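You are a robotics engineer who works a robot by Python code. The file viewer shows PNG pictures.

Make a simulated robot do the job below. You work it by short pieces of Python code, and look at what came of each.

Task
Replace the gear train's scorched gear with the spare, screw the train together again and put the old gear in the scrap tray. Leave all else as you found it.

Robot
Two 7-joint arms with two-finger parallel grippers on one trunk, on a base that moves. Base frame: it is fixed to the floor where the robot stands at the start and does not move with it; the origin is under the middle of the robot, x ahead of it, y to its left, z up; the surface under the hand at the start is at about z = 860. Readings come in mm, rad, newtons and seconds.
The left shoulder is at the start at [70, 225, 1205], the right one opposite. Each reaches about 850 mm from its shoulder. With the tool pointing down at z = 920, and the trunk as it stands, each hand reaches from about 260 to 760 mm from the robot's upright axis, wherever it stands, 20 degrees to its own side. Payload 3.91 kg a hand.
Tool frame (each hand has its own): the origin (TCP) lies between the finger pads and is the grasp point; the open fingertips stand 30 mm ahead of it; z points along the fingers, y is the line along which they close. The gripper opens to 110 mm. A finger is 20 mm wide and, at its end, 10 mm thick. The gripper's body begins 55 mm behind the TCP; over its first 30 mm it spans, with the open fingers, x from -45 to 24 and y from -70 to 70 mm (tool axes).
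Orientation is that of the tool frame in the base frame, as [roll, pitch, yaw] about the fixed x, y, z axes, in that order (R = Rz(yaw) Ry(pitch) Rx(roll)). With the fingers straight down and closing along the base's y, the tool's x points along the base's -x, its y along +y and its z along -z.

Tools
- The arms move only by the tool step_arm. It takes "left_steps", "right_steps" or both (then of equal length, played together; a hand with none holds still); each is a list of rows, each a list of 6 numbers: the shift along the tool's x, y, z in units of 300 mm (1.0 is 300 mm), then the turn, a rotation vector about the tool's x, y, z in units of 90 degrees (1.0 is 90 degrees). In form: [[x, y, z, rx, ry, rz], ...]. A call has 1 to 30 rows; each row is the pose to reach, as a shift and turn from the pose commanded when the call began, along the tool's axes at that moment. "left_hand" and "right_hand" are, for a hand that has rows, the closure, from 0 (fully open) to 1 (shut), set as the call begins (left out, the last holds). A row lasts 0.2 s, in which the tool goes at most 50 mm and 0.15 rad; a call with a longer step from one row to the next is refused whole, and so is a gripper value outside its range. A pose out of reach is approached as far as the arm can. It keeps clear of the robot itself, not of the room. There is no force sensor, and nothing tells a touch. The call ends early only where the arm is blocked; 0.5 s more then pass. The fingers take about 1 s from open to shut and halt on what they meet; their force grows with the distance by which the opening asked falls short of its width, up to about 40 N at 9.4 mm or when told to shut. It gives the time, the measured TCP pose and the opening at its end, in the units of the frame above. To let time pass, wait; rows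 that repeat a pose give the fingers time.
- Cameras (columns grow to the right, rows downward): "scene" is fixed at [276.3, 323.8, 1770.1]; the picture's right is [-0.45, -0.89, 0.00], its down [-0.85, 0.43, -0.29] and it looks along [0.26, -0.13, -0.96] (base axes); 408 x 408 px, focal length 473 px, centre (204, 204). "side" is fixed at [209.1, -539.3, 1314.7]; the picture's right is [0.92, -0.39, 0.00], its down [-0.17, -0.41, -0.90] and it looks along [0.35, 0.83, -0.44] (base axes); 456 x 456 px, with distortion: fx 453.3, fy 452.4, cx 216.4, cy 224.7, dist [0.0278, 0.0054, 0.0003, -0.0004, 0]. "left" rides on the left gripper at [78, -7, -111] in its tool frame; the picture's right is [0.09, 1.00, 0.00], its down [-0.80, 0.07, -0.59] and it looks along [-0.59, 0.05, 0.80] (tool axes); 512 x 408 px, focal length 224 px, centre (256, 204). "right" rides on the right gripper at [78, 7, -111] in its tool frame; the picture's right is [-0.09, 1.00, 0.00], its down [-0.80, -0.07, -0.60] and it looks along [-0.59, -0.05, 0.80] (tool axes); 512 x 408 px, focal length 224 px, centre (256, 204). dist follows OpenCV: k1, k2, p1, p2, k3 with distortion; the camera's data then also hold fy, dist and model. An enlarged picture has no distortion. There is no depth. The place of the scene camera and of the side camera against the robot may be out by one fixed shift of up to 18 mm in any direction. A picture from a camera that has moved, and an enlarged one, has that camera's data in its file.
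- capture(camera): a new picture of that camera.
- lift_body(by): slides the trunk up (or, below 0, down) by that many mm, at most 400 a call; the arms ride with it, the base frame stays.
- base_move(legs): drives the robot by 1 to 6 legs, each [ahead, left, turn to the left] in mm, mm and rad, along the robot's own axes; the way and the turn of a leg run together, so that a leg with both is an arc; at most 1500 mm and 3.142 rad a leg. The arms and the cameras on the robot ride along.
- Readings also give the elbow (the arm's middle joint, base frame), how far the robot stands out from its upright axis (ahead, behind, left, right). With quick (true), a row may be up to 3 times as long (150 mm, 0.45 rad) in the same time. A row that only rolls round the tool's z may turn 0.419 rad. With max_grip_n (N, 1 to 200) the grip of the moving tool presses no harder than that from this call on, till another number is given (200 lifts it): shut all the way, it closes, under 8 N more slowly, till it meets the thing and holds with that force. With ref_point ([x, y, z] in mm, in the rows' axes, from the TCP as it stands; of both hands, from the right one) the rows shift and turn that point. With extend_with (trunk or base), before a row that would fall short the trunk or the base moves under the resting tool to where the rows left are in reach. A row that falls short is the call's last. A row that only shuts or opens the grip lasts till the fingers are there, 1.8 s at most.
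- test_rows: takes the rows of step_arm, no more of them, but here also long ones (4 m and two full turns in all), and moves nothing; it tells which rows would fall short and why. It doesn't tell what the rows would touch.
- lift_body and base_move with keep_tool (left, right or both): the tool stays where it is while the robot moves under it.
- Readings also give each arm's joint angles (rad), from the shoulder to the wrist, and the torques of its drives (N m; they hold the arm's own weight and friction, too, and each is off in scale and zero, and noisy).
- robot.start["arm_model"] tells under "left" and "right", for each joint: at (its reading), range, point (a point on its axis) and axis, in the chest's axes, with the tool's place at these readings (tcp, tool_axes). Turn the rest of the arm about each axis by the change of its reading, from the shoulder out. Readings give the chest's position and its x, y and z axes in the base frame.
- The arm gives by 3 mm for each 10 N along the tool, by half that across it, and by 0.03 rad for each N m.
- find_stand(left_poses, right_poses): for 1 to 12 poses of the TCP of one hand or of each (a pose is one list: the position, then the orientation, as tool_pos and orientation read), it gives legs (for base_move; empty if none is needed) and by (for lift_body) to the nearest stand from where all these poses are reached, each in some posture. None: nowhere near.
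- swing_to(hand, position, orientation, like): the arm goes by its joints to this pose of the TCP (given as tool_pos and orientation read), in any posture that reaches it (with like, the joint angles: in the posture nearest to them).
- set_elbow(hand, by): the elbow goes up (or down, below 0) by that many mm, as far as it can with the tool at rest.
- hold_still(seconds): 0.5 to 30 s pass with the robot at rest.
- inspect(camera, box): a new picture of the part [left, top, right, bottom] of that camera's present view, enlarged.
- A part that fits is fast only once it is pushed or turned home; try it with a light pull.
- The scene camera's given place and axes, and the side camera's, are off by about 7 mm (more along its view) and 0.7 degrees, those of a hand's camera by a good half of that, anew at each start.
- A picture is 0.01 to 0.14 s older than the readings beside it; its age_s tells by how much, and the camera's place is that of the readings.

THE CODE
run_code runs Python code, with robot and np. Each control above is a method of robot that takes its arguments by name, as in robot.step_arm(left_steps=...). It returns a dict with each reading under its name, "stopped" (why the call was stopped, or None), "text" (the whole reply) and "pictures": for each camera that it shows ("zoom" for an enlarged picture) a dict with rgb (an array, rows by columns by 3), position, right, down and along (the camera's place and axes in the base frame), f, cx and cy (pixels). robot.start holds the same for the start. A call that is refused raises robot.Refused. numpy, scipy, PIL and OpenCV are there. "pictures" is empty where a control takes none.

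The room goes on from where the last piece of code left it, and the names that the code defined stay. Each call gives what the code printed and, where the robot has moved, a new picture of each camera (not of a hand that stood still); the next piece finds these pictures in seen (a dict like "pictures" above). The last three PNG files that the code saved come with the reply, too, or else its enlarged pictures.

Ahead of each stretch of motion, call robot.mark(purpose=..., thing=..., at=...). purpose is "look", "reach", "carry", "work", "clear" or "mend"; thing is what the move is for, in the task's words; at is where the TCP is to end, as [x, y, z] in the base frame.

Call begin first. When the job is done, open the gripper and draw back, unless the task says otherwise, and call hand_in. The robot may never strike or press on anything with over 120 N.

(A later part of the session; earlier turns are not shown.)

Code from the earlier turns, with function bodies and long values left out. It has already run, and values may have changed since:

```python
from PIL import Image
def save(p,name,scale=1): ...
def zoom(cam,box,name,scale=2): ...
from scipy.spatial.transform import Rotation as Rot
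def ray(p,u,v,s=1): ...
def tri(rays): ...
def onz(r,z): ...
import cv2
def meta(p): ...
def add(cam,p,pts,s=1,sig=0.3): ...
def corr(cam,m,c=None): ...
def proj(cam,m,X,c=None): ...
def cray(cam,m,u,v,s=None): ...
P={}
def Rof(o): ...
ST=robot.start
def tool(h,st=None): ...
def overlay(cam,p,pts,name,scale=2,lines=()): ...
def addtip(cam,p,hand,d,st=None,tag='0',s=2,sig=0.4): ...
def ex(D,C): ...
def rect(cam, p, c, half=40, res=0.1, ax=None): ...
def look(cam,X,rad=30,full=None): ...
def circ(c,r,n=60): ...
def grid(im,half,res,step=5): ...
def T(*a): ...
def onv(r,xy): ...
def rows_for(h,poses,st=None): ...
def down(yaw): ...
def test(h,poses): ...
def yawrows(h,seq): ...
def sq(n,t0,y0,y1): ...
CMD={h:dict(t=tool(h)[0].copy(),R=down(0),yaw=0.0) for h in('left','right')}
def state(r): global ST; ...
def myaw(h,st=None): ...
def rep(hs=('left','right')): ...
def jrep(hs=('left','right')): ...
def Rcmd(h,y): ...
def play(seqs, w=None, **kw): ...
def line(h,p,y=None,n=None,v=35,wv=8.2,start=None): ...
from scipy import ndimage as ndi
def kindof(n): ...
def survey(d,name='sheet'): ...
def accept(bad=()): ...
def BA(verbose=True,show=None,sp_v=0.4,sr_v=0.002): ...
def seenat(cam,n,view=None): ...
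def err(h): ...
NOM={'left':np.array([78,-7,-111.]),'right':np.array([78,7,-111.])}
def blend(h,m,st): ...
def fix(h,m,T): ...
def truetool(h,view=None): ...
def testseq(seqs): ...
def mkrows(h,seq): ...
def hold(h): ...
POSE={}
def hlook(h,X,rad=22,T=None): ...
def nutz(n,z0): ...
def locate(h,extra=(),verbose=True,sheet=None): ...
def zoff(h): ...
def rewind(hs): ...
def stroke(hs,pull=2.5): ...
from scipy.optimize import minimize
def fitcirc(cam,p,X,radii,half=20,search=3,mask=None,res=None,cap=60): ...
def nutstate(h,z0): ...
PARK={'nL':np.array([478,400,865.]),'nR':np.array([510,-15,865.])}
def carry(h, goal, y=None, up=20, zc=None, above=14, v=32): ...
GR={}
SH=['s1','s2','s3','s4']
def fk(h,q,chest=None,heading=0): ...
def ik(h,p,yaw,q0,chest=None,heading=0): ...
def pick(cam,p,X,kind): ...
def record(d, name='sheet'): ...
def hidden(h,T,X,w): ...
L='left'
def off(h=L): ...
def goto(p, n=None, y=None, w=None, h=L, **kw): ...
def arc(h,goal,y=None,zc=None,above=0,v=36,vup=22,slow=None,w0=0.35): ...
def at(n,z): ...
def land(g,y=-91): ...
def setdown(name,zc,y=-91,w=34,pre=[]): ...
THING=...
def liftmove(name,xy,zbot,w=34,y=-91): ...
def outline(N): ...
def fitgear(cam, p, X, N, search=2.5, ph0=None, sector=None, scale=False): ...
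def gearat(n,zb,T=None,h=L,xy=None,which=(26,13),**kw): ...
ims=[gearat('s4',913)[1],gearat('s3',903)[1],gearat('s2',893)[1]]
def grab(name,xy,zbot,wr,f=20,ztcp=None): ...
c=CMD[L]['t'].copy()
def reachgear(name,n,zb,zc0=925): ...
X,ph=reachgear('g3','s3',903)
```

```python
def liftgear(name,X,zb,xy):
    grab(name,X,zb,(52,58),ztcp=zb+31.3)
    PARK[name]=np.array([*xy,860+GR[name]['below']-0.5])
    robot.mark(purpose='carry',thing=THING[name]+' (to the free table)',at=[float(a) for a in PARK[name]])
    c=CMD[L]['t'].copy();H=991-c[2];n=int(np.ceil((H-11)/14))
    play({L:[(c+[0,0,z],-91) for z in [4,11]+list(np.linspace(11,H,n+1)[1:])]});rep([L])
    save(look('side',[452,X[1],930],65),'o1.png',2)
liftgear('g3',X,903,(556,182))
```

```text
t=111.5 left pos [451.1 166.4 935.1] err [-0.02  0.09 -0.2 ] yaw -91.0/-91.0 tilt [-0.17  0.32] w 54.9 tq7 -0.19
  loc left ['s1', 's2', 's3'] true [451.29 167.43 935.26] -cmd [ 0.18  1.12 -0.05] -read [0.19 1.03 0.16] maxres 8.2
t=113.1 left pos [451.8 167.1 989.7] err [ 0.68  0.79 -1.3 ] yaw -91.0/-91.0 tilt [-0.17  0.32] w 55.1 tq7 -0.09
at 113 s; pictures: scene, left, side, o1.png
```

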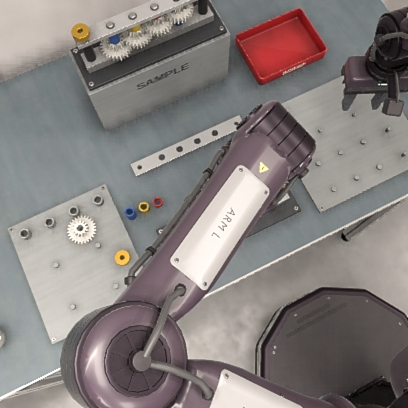

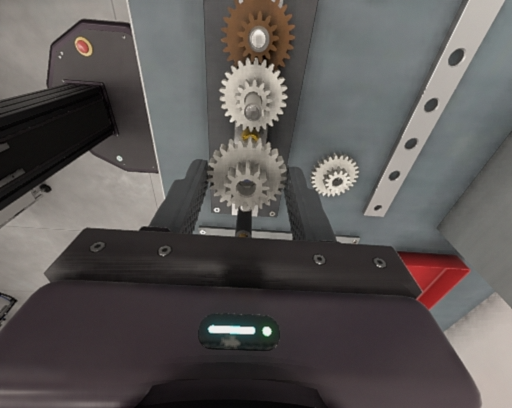

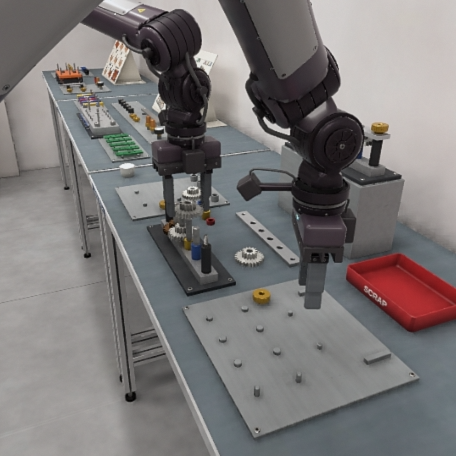

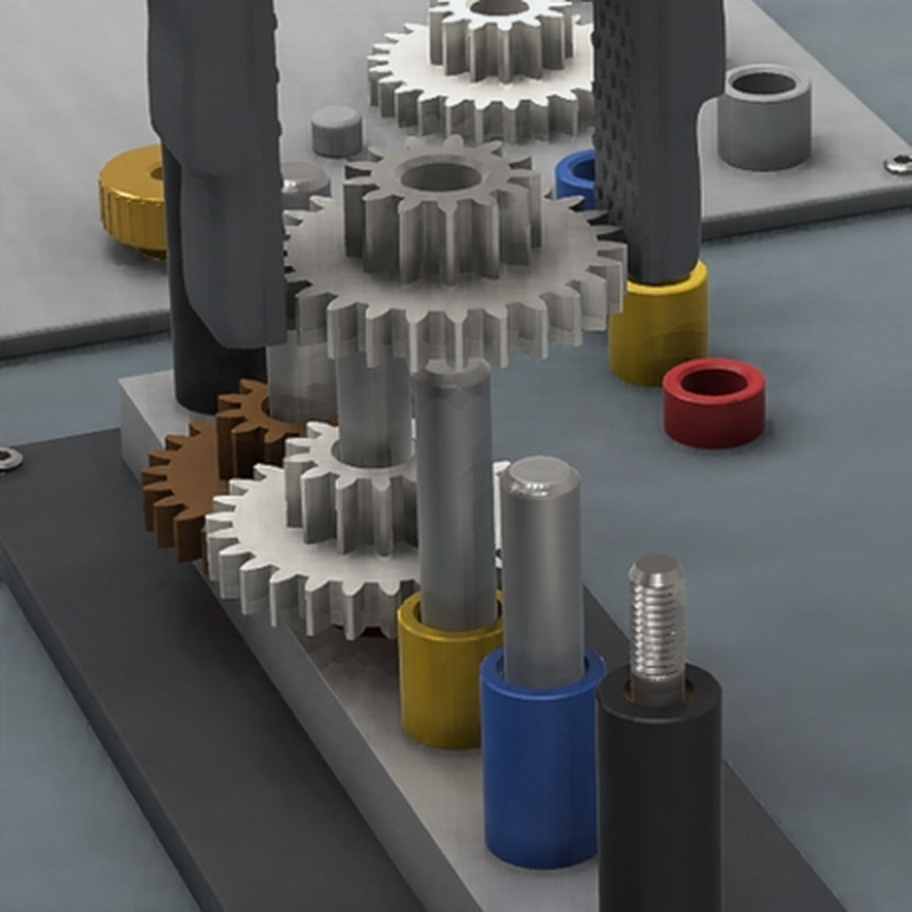

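```python
PARK['g3'][2]=891.1
setdown('g3',(990,965),w=68)
X,ph=reachgear('g2','s2',893)
assert np.linalg.norm(X[:2]-POSE[L][0][:2])<3 and abs(ph+1)<3
liftgear('g2',X,893,(556,245))
```

```text
t=115.0 left pos [555.8 182.1 892.1] err [-0.2  0.1  1. ] yaw -91.0/-91.0 tilt [0.06 0.03] w 55.1 tq7 -0.08
t=115.8 left pos [555.9 182.2 892.3] err [-0.1  0.2  1.2] yaw -91.0/-91.0 tilt [-0.06  0.09] w 67.8 tq7 0.0
t=118.4 left pos [454.1 207.7 924.4] err [1.36 0.62 0.4 ] yaw -91.0/-91.0 tilt [-0.06  0.09] w 67.8 tq7 -0.08
  loc left ['s1', 's2'] true [452.91 207.85 923.86] -cmd [ 0.17  0.77 -0.14] -read [-1.19  0.15 -0.54] maxres 2.2
   gear s2 N26 [452.2  207.08 901.  ] phase -1.07 q 5.95
t=119.6 left pos [452.1 207.3 923.8] err [ 0.07  0.99 -0.64] yaw -90.8/-91.0 tilt [0.29 0.03] w 54.8 tq7 -0.09
  loc left ['s1', 's2'] true [452.18 207.43 924.6 ] -cmd [0.14 1.13 0.16] -read [0.08 0.13 0.8 ] maxres 6.4
t=121.3 left pos [451.9 206.7 990.5] err [-0.13  0.39 -0.5 ] yaw -91.0/-91.0 tilt [-0.05  0.26] w 54.8 tq7 -0.09
at 121 s; pictures: scene, left, side, o2.png, o1.png
```

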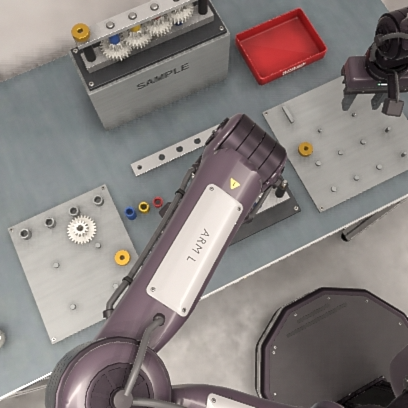

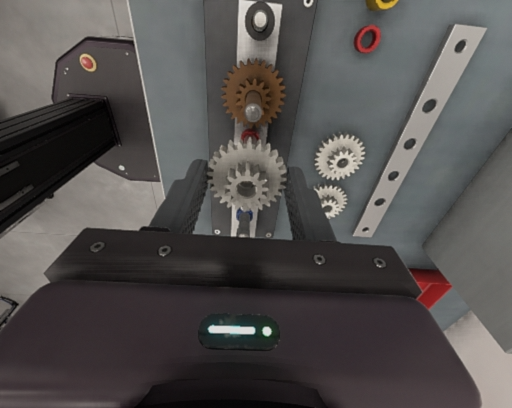

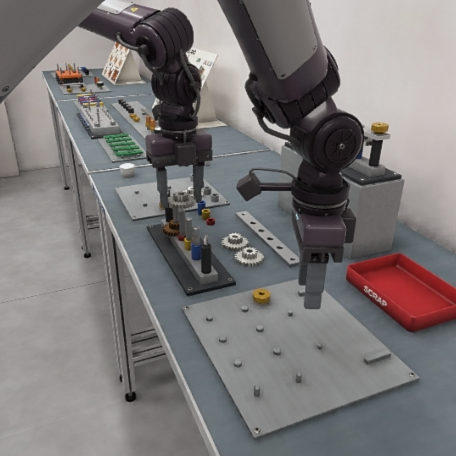

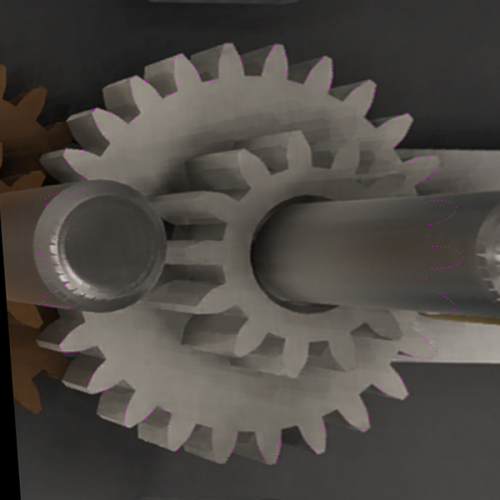

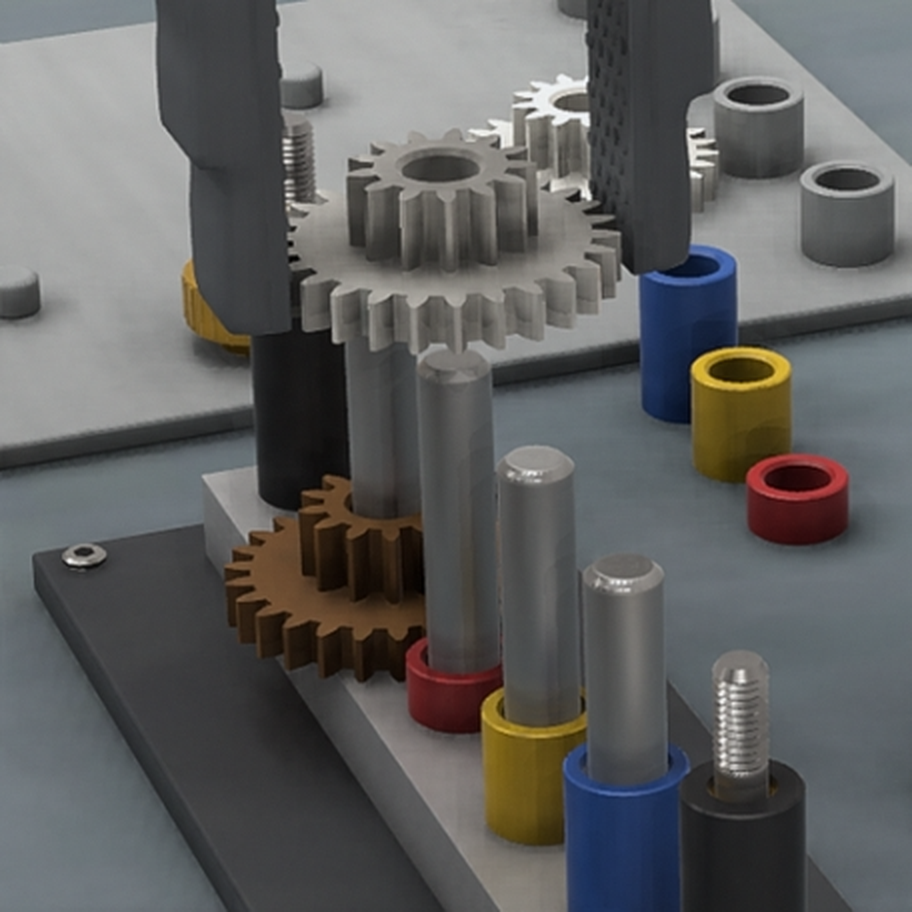

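```python
PARK['g2'][2]=890.7
setdown('g2',(990,965),w=68)
X,ph=reachgear('g1','s1',883)
assert np.linalg.norm(X[:2]-POSE[L][0][:2])<3 and abs(ph+1)<4
liftgear('g1',X,883,(556,56))
```

```text
t=123.4 left pos [556.4 246.5 889.1] err [ 0.4  1.5 -1.6] yaw -91.0/-91.0 tilt [-0.05  0.26] w 54.8 tq7 0.01
t=124.1 left pos [556.7 245.2 890.3] err [ 0.7  0.2 -0.4] yaw -91.0/-91.0 tilt [-0.05  0.26] w 67.8 tq7 -0.13
t=126.8 left pos [452.1 247.4 913. ] err [-1.28  0.76 -1.  ] yaw -91.0/-91.0 tilt [-0.05  0.26] w 67.8 tq7 -0.1
  loc left ['Tnl', 'Tfl'] true [453.64 247.97 912.96] -cmd [ 0.26  1.33 -1.04] -read [ 1.54  0.57 -0.04] maxres 0.4
   gear s1 N26 [453.51 246.65 891.  ] phase -1.48 q 5.53
t=127.9 left pos [453.1 246.  914.9] err [-0.15  0.68 -0.44] yaw -91.0/-91.0 tilt [0.17 0.15] w 55.0 tq7 0.02
  loc left ['Tnl', 'Tfl'] true [453.68 246.81 914.66] -cmd [ 0.43  1.49 -0.67] -read [ 0.58  0.81 -0.24] maxres 0.2
t=129.7 left pos [452.7 245.8 990.5] err [-0.55  0.48 -0.5 ] yaw -91.0/-91.0 tilt [0.06 0.15] w 55.0 tq7 -0.16
at 130 s; pictures: scene, left, side, o2.png, o1.png
```

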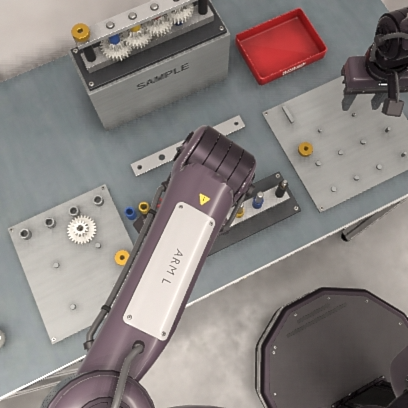

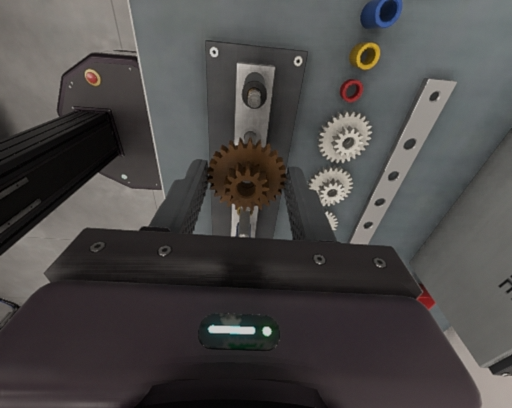

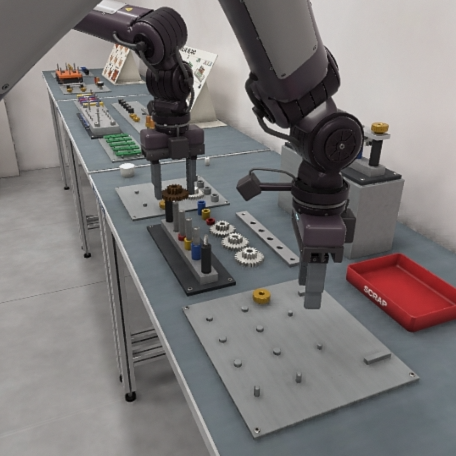

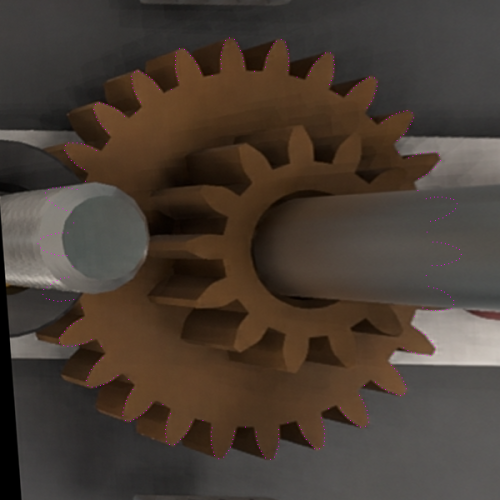

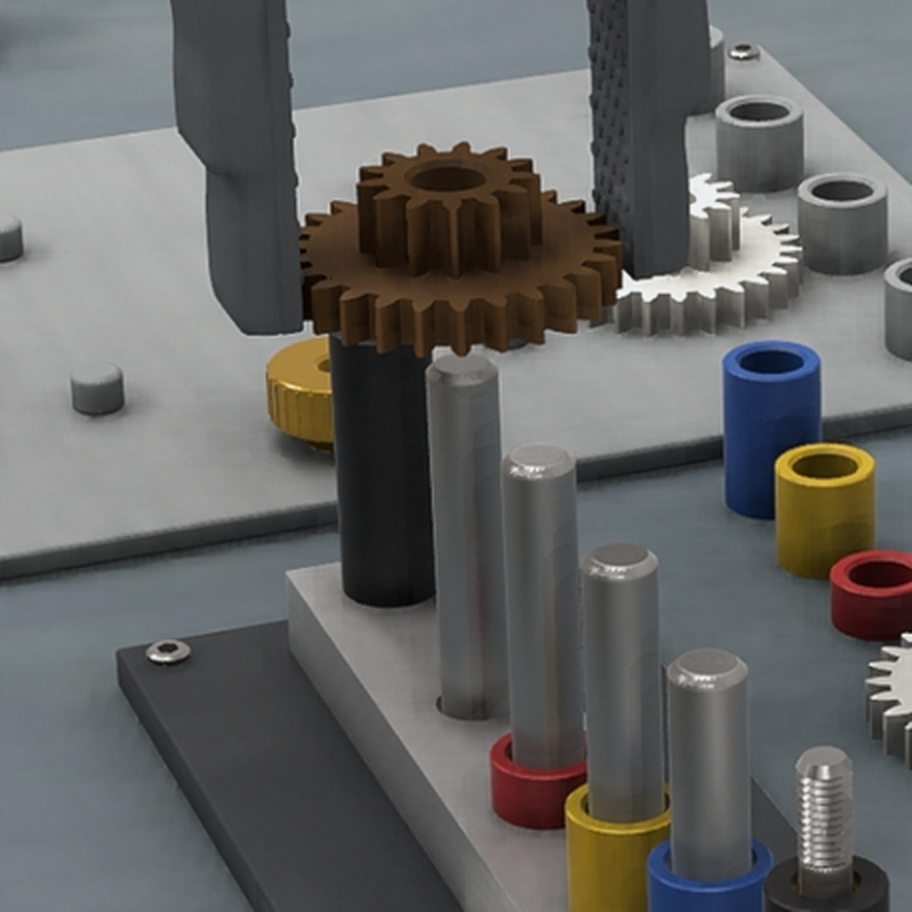

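```python
g=PARK['g1'];s=arc(L,g,zc=(992,975),above=12)+land(g);tx=testseq({L:s});print(tx)
assert tx.startswith('every')
setdown('g1',(992,975),w=68)
ims=[]
for cam in('scene','side'):
    p=look(cam,P['spare']-[0,0,8],36)
    for N,z in((26,873),(13,885)):
        X,ph,im,q=fitgear(cam,p,np.array([*P['spare'][:2],z]),N);print(cam,N,X,ph,q);ims.append(cv2.resize(im,(500,500)))
Image.fromarray(np.vstack([np.hstack(ims[:2]),np.hstack(ims[2:])])).save('o1.png')
for y in(0,-20,-45,-135,-180): print(y,testseq({L:[(np.array([556,56,960.]),-91),(np.array([563,446,960.]),y),(np.array([563,446,896.]),y)]})[:200])
```

```text
every row is in reach
t=132.4 left pos [556.7  54.7 890.5] err [ 0.7  -1.3  -0.66] yaw -91.1/-91.0 tilt [0.   0.03] w 55.0 tq7 -0.09
t=133.2 left pos [556.2  54.7 890.9] err [ 0.2  -1.3  -0.26] yaw -91.1/-91.0 tilt [0.   0.15] w 67.9 tq7 -0.1
scene 26 [563.51 445.86 873.  ] -1.8372507122507145 7.141428428542852
scene 13 [563.58 445.85 885.  ] -2.07436777013082 6.973331071236158
side 26 [563.43 446.57 873.  ] -1.687529590224691 6.390277531037877
side 13 [563.38 446.5  885.  ] -1.91529435443109 6.8569472037462615
0 every row is in reach
-20 every row is in reach
-45 every row is in reach
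-135 every row is in reach
-180 every row is in reach
at 133 s; pictures: scene, left, side, o1.png
```

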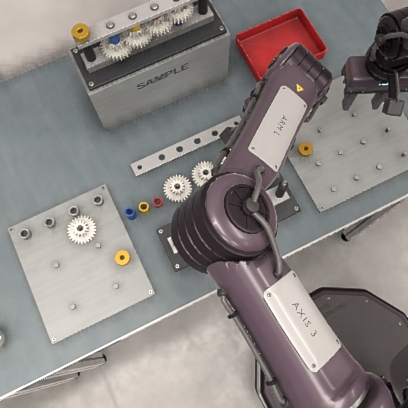

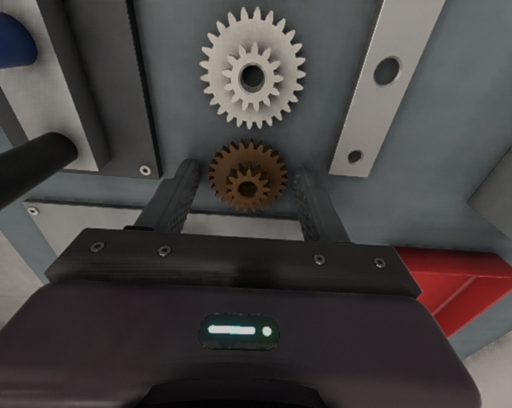

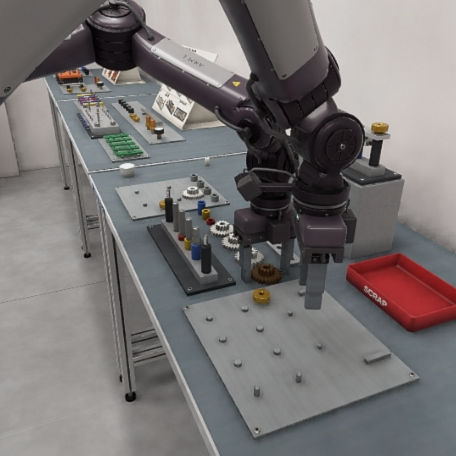

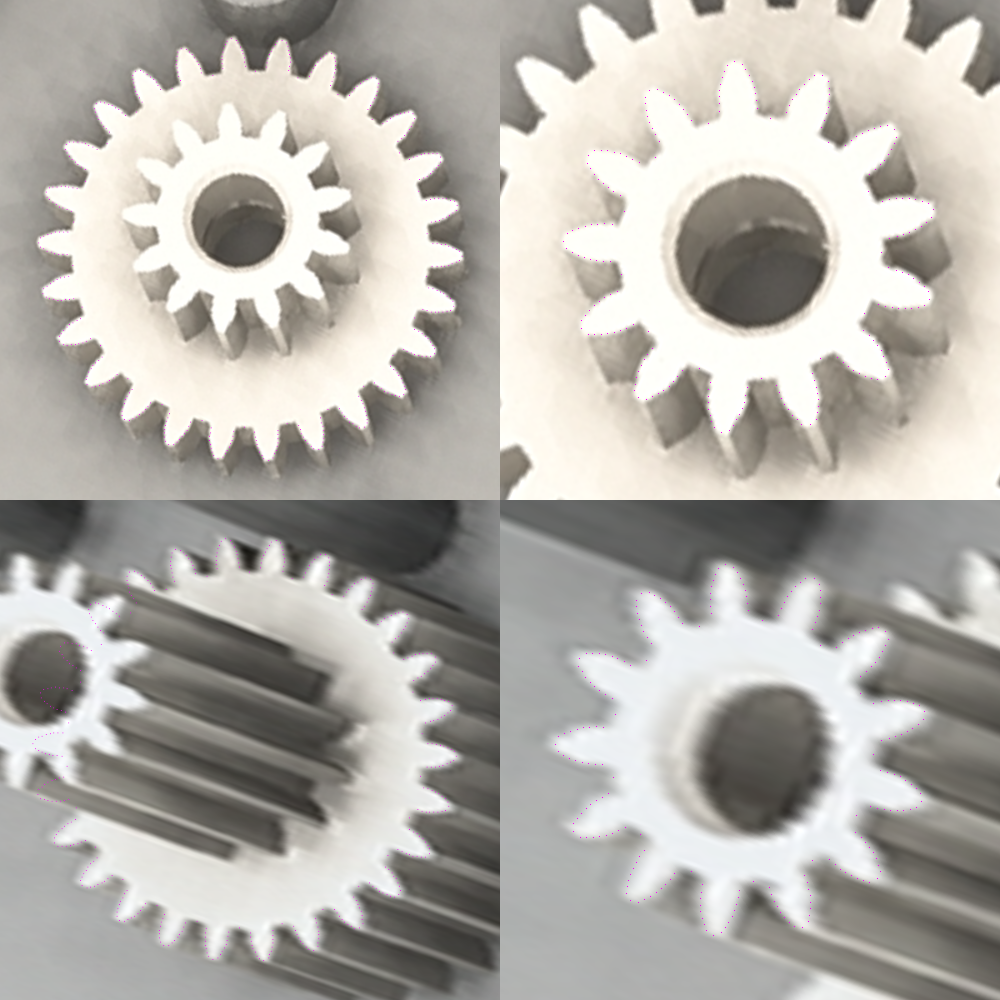

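```python
ys=-91.9+3*360/13
g=np.array([563.5,445.9,896.3])
robot.mark(purpose='reach',thing=THING['spare'],at=[float(a) for a in g])
s=arc(L,g,y=ys,zc=(925,930),above=16,vup=30,v=42)+[(g+[0,0,6],ys),(g,ys)]
print(np.array([[*p,y] for p,y in s]))
play({L:s});rep([L]);jrep([L]);locate(L,['gnr','gnl','gfr','gfl'],sheet='o3')
o,im=gearat('spare',865);Image.fromarray(im).save('o1.png')
```

```text
[[556.    56.   920.5  -91.  ]
 [556.43  78.26 931.13 -86.07]
 [557.11 113.6  934.66 -78.66]
 [557.81 150.04 937.03 -71.03]
 [558.51 186.52 938.74 -63.4 ]
 [559.21 223.02 939.97 -55.78]
 [559.91 259.53 940.78 -48.15]
 [560.62 296.04 941.17 -40.52]
 [561.32 332.56 941.08 -32.9 ]
 [562.02 369.07 940.36 -25.27]
 [562.72 405.47 938.58 -17.66]
 [563.32 436.56 934.77 -11.11]
 [563.5  445.9  912.3   -8.82]
 [563.5  445.9  902.3   -8.82]
 [563.5  445.9  896.3   -8.82]]
t=137.2 left pos [563.4 444.8 896.9] err [-0.1 -1.1  0.6] yaw -8.9/-8.8 tilt [-0.21 -0.02] w 67.7 tq7 0.02
left q [ 1.78  0.85 -2.16  1.08 -1.25  0.32  1.65] elbow [280.1, 440.0, 1237.0] chest [4.4, 1.7, 1202.8]
  loc left ['Lfl', 'gfr', 'gfl'] true [562.44 445.89 896.67] -cmd [-1.06 -0.01  0.37] -read [-0.96  1.09 -0.23] maxres 0.6
   gear spare N26 [563.4  445.42 873.  ] phase -1.79 q 7.10
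   gear spare N13 [563.4  445.42 885.  ] phase -1.76 q 6.75
at 137 s; pictures: scene, left, side, o3.png, o1.png
```

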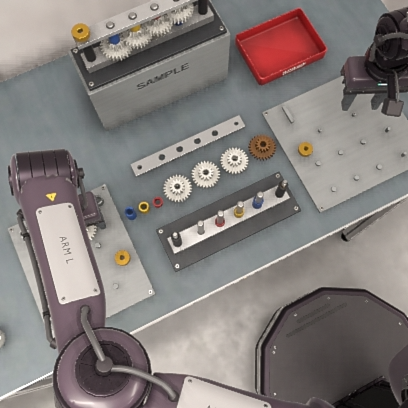

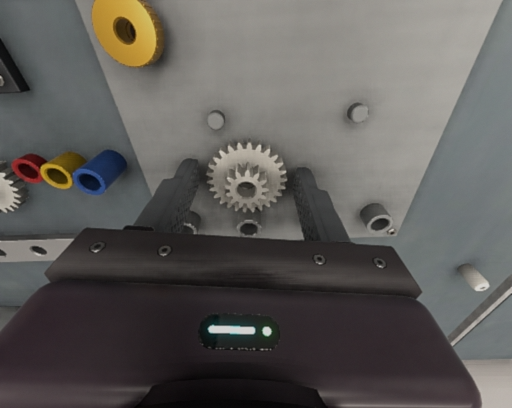

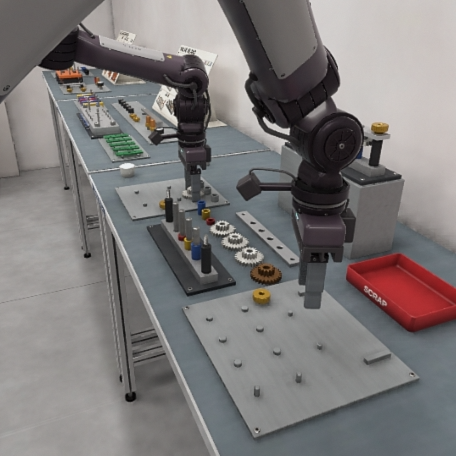

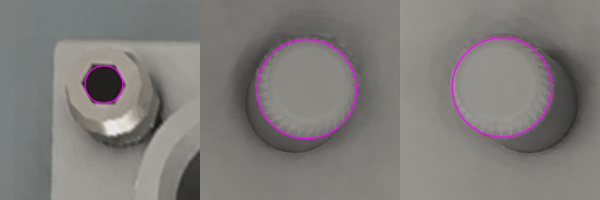

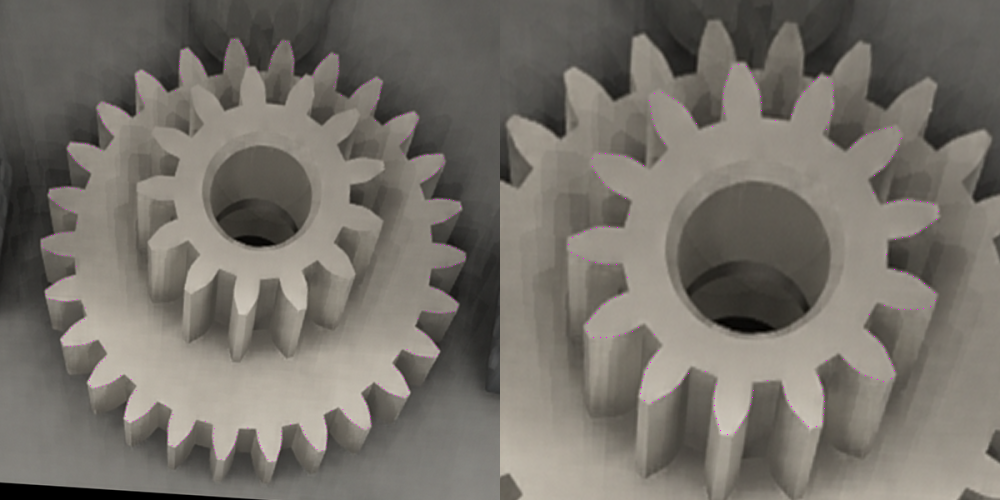

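```python
grab('spare',o[26][0],865,(52,58),ztcp=896.3)
def inhand(h=L,zb=None):
    t,R=POSE[h];zb=t[2]-31.4 if zb is None else zb
    p=hlook(h,[*t[:2],zb+12],34,POSE[h]);out={};ims=[]
    y=CMD[h]['yaw']
    for N in(26,13):
        X,ph,im,q=fitgear(h,p,np.array([*t[:2],zb+(8 if N==26 else 20)]),N,ph0=y+90,search=2,scale=True);ims.append(cv2.resize(im,(500,500),interpolation=cv2.INTER_AREA))
        yt=y+np.degrees(Rot.from_matrix(R@down(y).T).as_rotvec()[2]);per=360/N
        out[N]=(X,R.T@(X-t),(ph-yt-90+per/2)%per-per/2);print(f'   in hand N{N}',out[N][1],'phase rel %.2f dr %.2f'%(out[N][2],q),'world',X,'%.2f'%ph)
    return out,np.hstack(ims)
o,im=inhand(zb=865);Image.fromarray(im).save('o1.png')
def tops(cams=('scene','side'),names=SH,name='o2'):
    tiles=[];res={}
    for cam in cams:
        for n in names:
            p=look(cam,P[n],11) if cam not in NOM else hlook(cam,P[n],11,POSE[cam]);X,rr,im=pick(cam,p,P[n],'shaft');tiles.append(im);res[(cam,n)]=X;print(cam,n,X,X-P[n])
    Image.fromarray(np.vstack([np.hstack(tiles[i:i+len(names)]) for i in range(0,len(tiles),len(names))])).save(name+'.png');return res
tp=tops()
```

```text
t=138.2 left pos [563.9 444.8 895.2] err [-0.56 -0.62 -0.73] yaw -8.9/-8.8 tilt [ 0.19 -0.09] w 55.2 tq7 -0.05
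  loc left ['Lfl'] true [564.02 445.64 895.68] -cmd [-0.44  0.22 -0.25] -read [0.12 0.84 0.48] maxres 0.3
   in hand N26 [ 0.42 -0.23 22.68] phase rel -0.03 dr -0.15 world [563.61 445.56 873.  ] -2.03
   in hand N13 [ 0.48 -0.25 10.68] phase rel -0.09 dr -0.06 world [563.53 445.51 885.  ] -2.09
scene s1 [454.39 246.45 945.99] [ 1.   -0.19  0.  ]
scene s2 [453.67 206.84 945.97] [ 0.93 -0.24  0.  ]
scene s3 [452.93 167.26 945.99] [ 0.93 -0.27  0.  ]
scene s4 [451.92 127.47 946.02] [ 0.58 -0.43  0.  ]
side s1 [453.51 247.01 945.99] [0.13 0.37 0.  ]
side s2 [453.25 207.5  945.97] [0.51 0.42 0.  ]
side s3 [452.55 167.85 945.99] [0.55 0.31 0.  ]
side s4 [451.79 128.12 946.02] [0.45 0.23 0.  ]
at 138 s; pictures: scene, left, side, o1.png, o2.png
```

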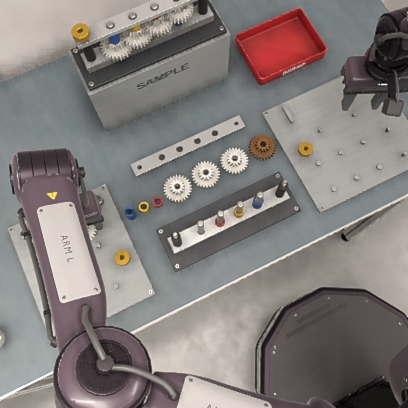

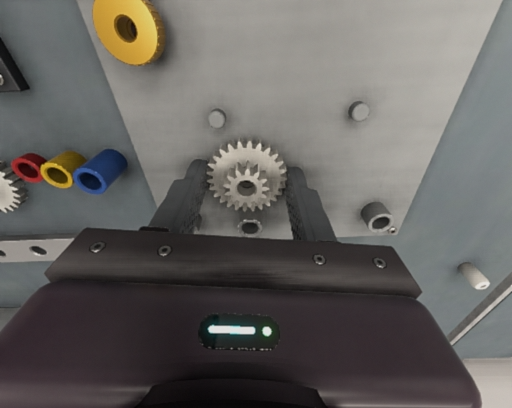

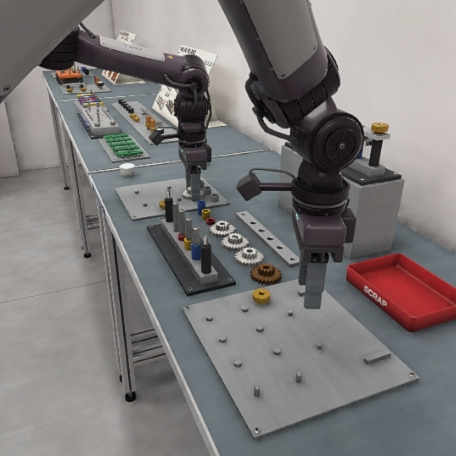

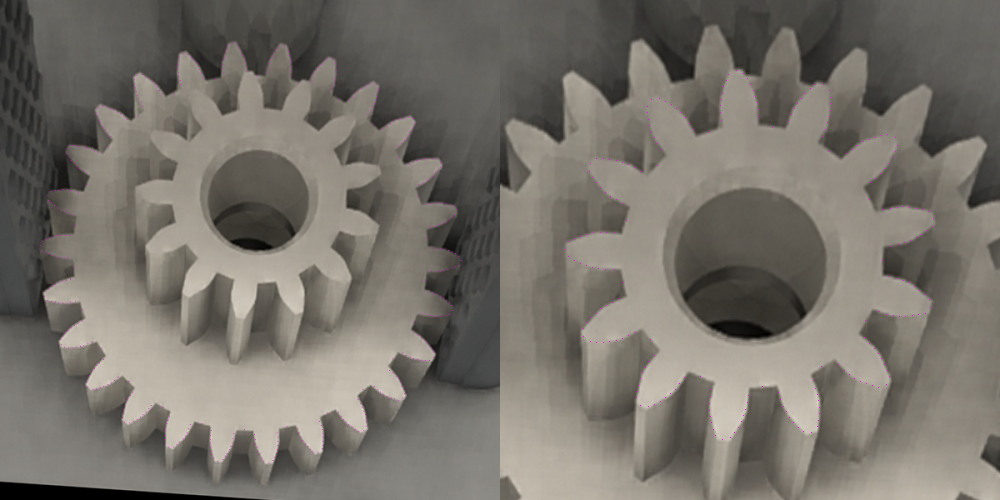

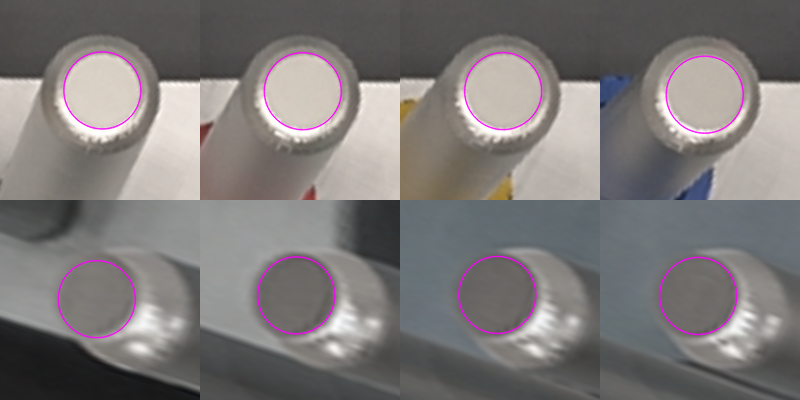

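```python
robot.mark(purpose='carry',thing=THING['spare']+' (onto the first shaft)',at=[453.5,246.6,914])
c=CMD[L]['t'].copy();g=at('s1',982.5)+[0.2,-0.8,0]
CMD[L]['t']=c+[0,0,6];s=arc(L,g,y=-91,zc=(935,997),above=0,vup=18,v=34);CMD[L]['t']=c
s=[(c+[0,0,6],ys)]+s
print(np.array([[*p,y] for p,y in s]))
# clearance of the gear and tips over the left stud
for p,y in s:
    d=np.linalg.norm(p[:2]-P['nL'][:2])
    if d<60: assert p[2]-31>958 or d>45,(p,d)
play({L:s});rep([L]);locate(L,sheet='o3')
o,im=inhand(zb=POSE[L][0][2]-30.9);Image.fromarray(im).save('o2.png')
p=look('side',at('s1',952),45);overlay('side',p,[P['s1']],'o1',2,[circ(o[13][0],15),circ(o[26][0],28),circ(o[26][0]-[0,0,8],28)]);
```

```text
[[ 564.46  445.42  901.93   -8.82]
 [ 564.46  445.42  919.59   -8.82]
 [ 564.41  445.34  936.8    -9.4 ]
 [ 562.21  441.37  951.98  -14.5 ]
 [ 555.58  429.44  967.06  -21.02]
 [ 545.67  411.6   979.32  -28.63]
 [ 534.83  392.09  988.12  -36.28]
 [ 523.61  371.89  994.6   -43.94]
 [ 512.19  351.33  999.41  -51.59]
 [ 500.65  330.57 1002.87  -59.24]
 [ 489.05  309.68 1005.1   -66.9 ]
 [ 477.4   288.71 1006.03  -74.55]
 [ 465.76  267.75 1005.26  -82.2 ]
 [ 455.93  250.06 1001.49  -88.78]
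 [ 453.58  245.84  982.5   -91.  ]]
t=142.2 left pos [451.7 245.  982.1] err [-1.88 -0.84 -0.4 ] yaw -91.1/-91.0 tilt [-0.06  0.03] w 54.8 tq7 -0.11
  loc left ['Tnl', 'Tfl'] true [452.64 246.51 982.38] -cmd [-0.94  0.67 -0.12] -read [0.94 1.51 0.28] maxres 0.4
   in hand N26 [ 0.34 -0.21 22.9 ] phase rel 0.08 dr -0.12 world [452.45 246.81 959.48] -1.02
   in hand N13 [ 0.34 -0.23 10.9 ] phase rel 0.05 dr -0.03 world [452.42 246.83 971.48] -1.05
at 142 s; pictures: scene, left, side, o3.png, o2.png, o1.png
```

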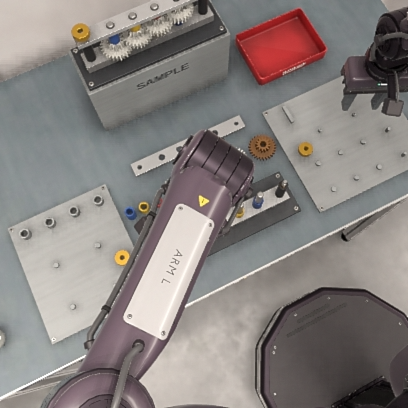

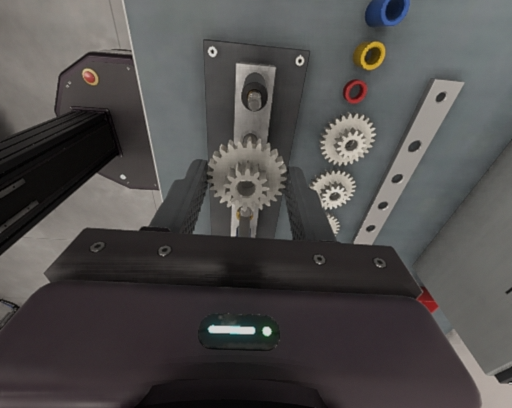

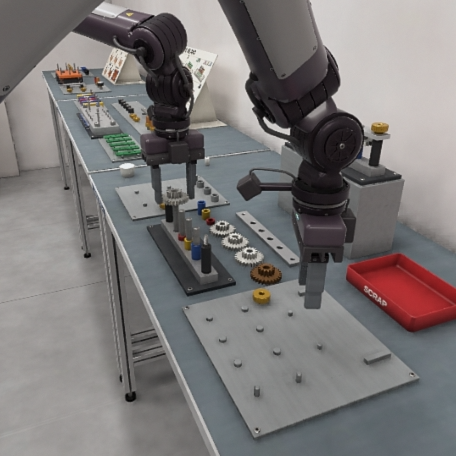

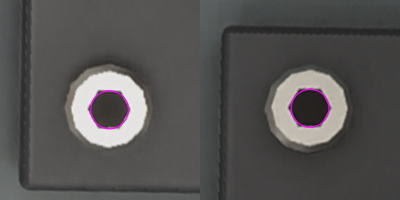

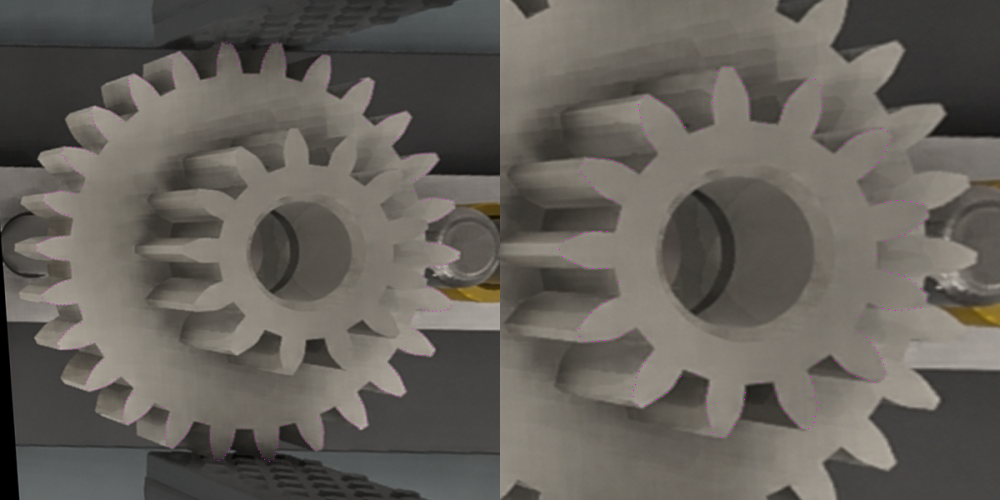

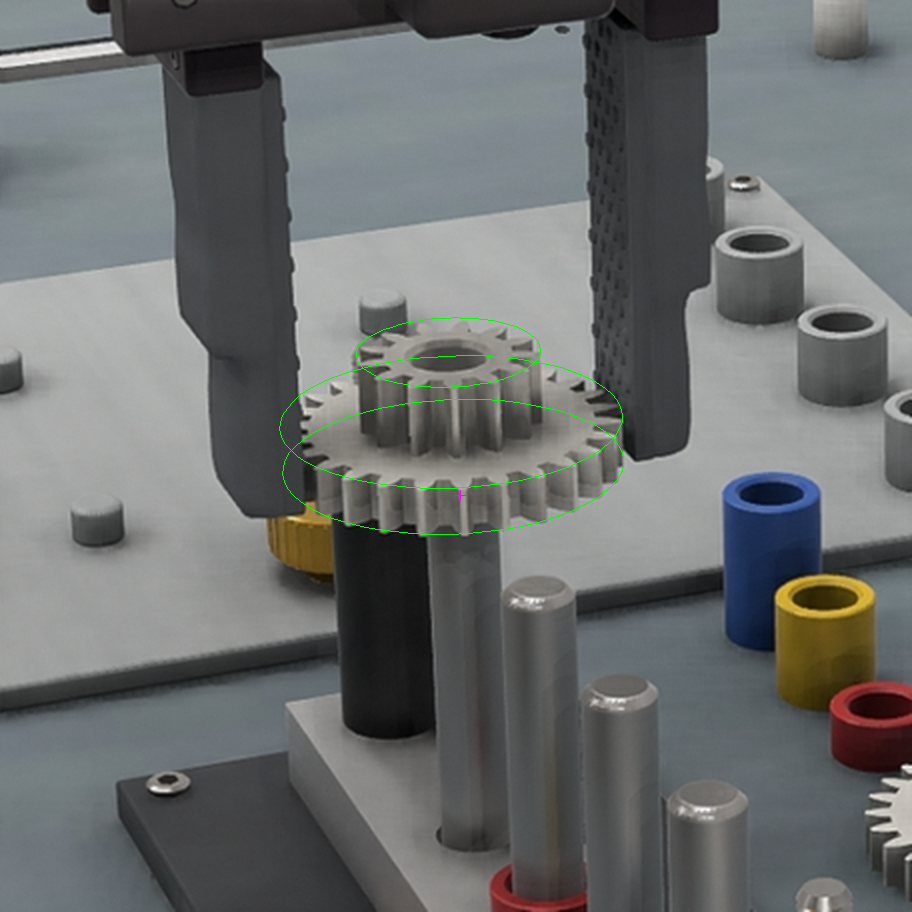

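```python
def thread_on(ctr,target,zb_now,zb_end,stage=939,stop_above=None,y=None):
    # ctr: present centre of the part's bore; slide it down over the shaft at target
    y=CMD[L]['yaw'] if y is None else y
    c=CMD[L]['t']+np.r_[np.asarray(target)[:2]-np.asarray(ctr)[:2],0];z0=ST['left_tool_pos'][2]-CMD[L]['t'][2]
    zof=lambda zb:c+[0,0,zb-zb_now]
    play({L:[(zof(max(zb_now-2,948.5)),y),(zof(945),y),(zof(942),y),(zof(stage),y)]});rep([L])
    if err(L)[2]-z0>2.6 or ST['stopped']: print('NOT ENTERED');return False
    end=zb_end if stop_above is None else stop_above
    n=max(1,int(np.ceil((stage-end-4)/13)))
    zs=list(np.linspace(stage,end+4,n+1)[1:]) if stage-end>5 else []
    play({L:[(zof(z),y) for z in zs+[end]]});rep([L]);return True
ok=thread_on(o[26][0],[453.6,246.6],o[26][0][2]-8,882.5)
locate(L);o,im=inhand(zb=883);Image.fromarray(im).save('o2.png')
p=look('side',at('s1',900),45);overlay('side',p,[],'o1',2,[circ(at('s1',903),15),circ(at('s1',891),28),circ(at('s1',883),28)]);
```

```text
t=143.6 left pos [455.  244.5 969.5] err [ 0.27 -1.13 -0.52] yaw -91.1/-91.0 tilt [-0.06  0.03] w 54.8 tq7 -0.03
t=145.2 left pos [453.8 245.7 912.9] err [-0.93  0.07 -0.62] yaw -91.1/-91.0 tilt [-0.05  0.15] w 54.8 tq7 -0.1
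  loc left ['Tnl', 'Tfl'] true [454.39 246.39 913.98] -cmd [-0.35  0.76  0.46] -read [0.59 0.69 1.08] maxres 0.3
   in hand N26 [ 0.22 -0.26 22.98] phase rel 0.09 dr -0.14 world [454.08 246.58 891.  ] -1.00
   in hand N13 [ 0.24 -0.26 10.98] phase rel 0.02 dr -0.02 world [454.11 246.62 903.  ] -1.06
at 145 s; pictures: scene, left, side, o2.png, o1.png
```

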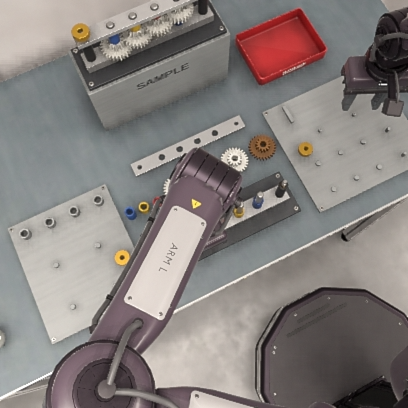

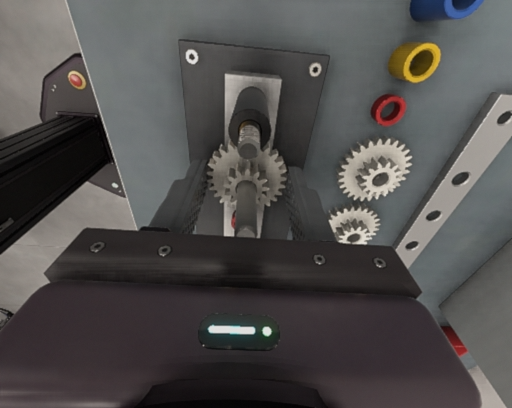

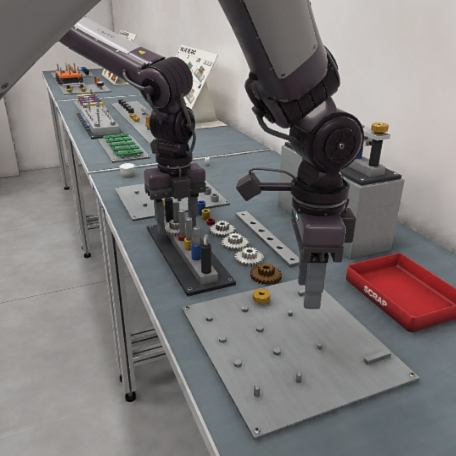

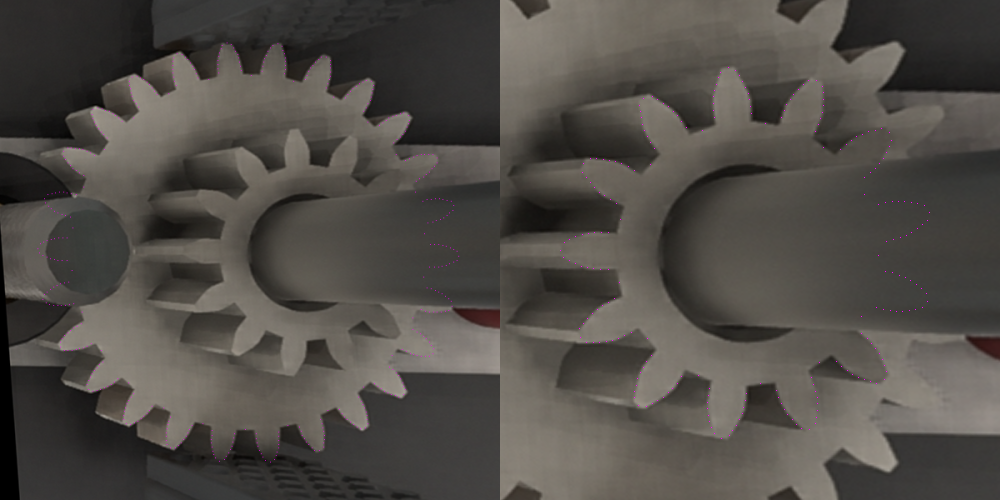

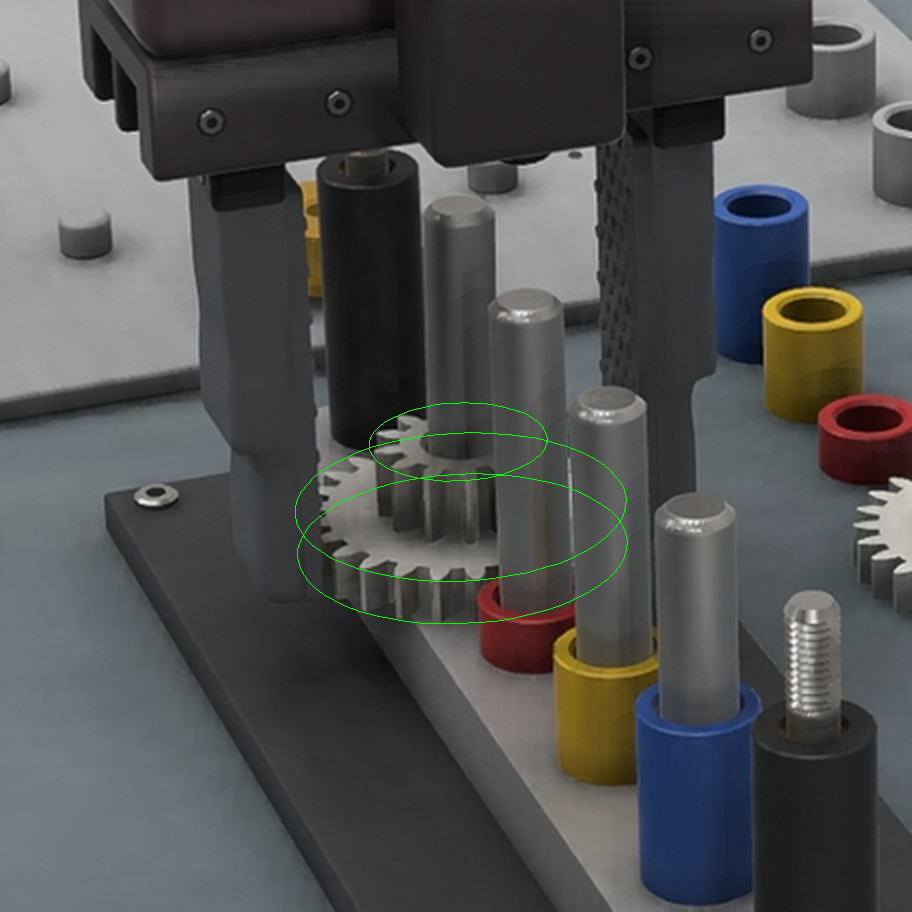

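```python
def fetchgear(name,zc0=985):
    g=GR[name+'_park']['cmd'].copy();g[2]=891.2
    robot.mark(purpose='reach',thing=THING[name],at=[float(a) for a in g])
    s=arc(L,g,zc=(zc0,950),above=16,vup=30)+[(g+[0,0,6],-91),(g,-91)]
    play({L:s});rep([L]);locate(L)
    o,im=gearat(name,860,xy=POSE[L][0][:2],which=(26,),ph0=-1);X,ph=o[26]
    assert np.linalg.norm(X[:2]-POSE[L][0][:2])<3 and abs(ph+1)<3
    grab(name+'b',X,860,(52,58),ztcp=891.3)
    o,im=inhand(zb=860);return o
def bring(name,n,zhov=982.8,ih=None):
    robot.mark(purpose='carry',thing=THING[name]+' (back onto its shaft)',at=[float(P[n][0]),float(P[n][1]),914+10.0*(int(n[1])-1)])
    g=at(n,zhov)+[0.3,-0.8,0]
    s=arc(L,g,zc=(935,992),above=0,vup=22,v=32)
    for p,y in s:
        if p[0]<452+28+10+8: assert p[2]-31.5>950,(p,)
    play({L:s});rep([L]);locate(L,[m for m in SH if m!=n],sheet='o3')
robot.mark(purpose='clear',thing=THING['spare'],at=[453.5,246.6,985])
play({L:hold(L)},w={L:68});rep([L]);locate(L)
o,im=gearat('s1',883,ph0=-1)
o=fetchgear('g2');BEL=POSE[L][0][2]-860;print('below',BEL)
```

```text
t=146.1 left pos [454.6 245.9 913. ] err [-0.13  0.27 -0.52] yaw -91.1/-91.0 tilt [-0.05  0.15] w 67.7 tq7 -0.03
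  loc left ['Tnl', 'Tfl'] true [455.26 246.16 913.4 ] -cmd [ 0.53  0.53 -0.12] -read [0.66 0.26 0.4 ] maxres 0.2
   gear s1 N26 [453.6  246.57 891.  ] phase -0.83 q 5.97
   gear s1 N13 [453.63 246.6  903.  ] phase -0.97 q 5.54
t=148.6 left pos [556.5 244.2 892.3] err [ 0.5 -0.8  1.1] yaw -91.1/-91.0 tilt [-0.11  0.27] w 67.7 tq7 -0.06
  loc left ['Tfl'] true [556.82 245.26 892.94] -cmd [0.82 0.26 1.74] -read [0.32 1.06 0.64] maxres 0.1
   gear g2 N26 [555.62 246.81 868.  ] phase -0.96 q 7.14
t=149.8 left pos [555.1 246.4 890.5] err [ 0.3  -0.15  0.94] yaw -91.1/-91.0 tilt [-0.   -0.15] w 54.7 tq7 -0.01
  loc left ['Tfl'] true [555.18 246.94 890.72] -cmd [0.38 0.39 1.15] -read [0.08 0.54 0.22] maxres 0.1
   in hand N26 [-0.26 -0.22 22.72] phase rel 0.07 dr -0.22 world [555.03 246.7  868.  ] -1.09
   in hand N13 [-0.18 -0.21 10.72] phase rel 0.12 dr -0.10 world [555.01 246.77 880.  ] -1.04
below 30.715873051899962
at 150 s; pictures: scene, left, side, 624_zoom.png, 627_zoom.png, 629_zoom.png
```

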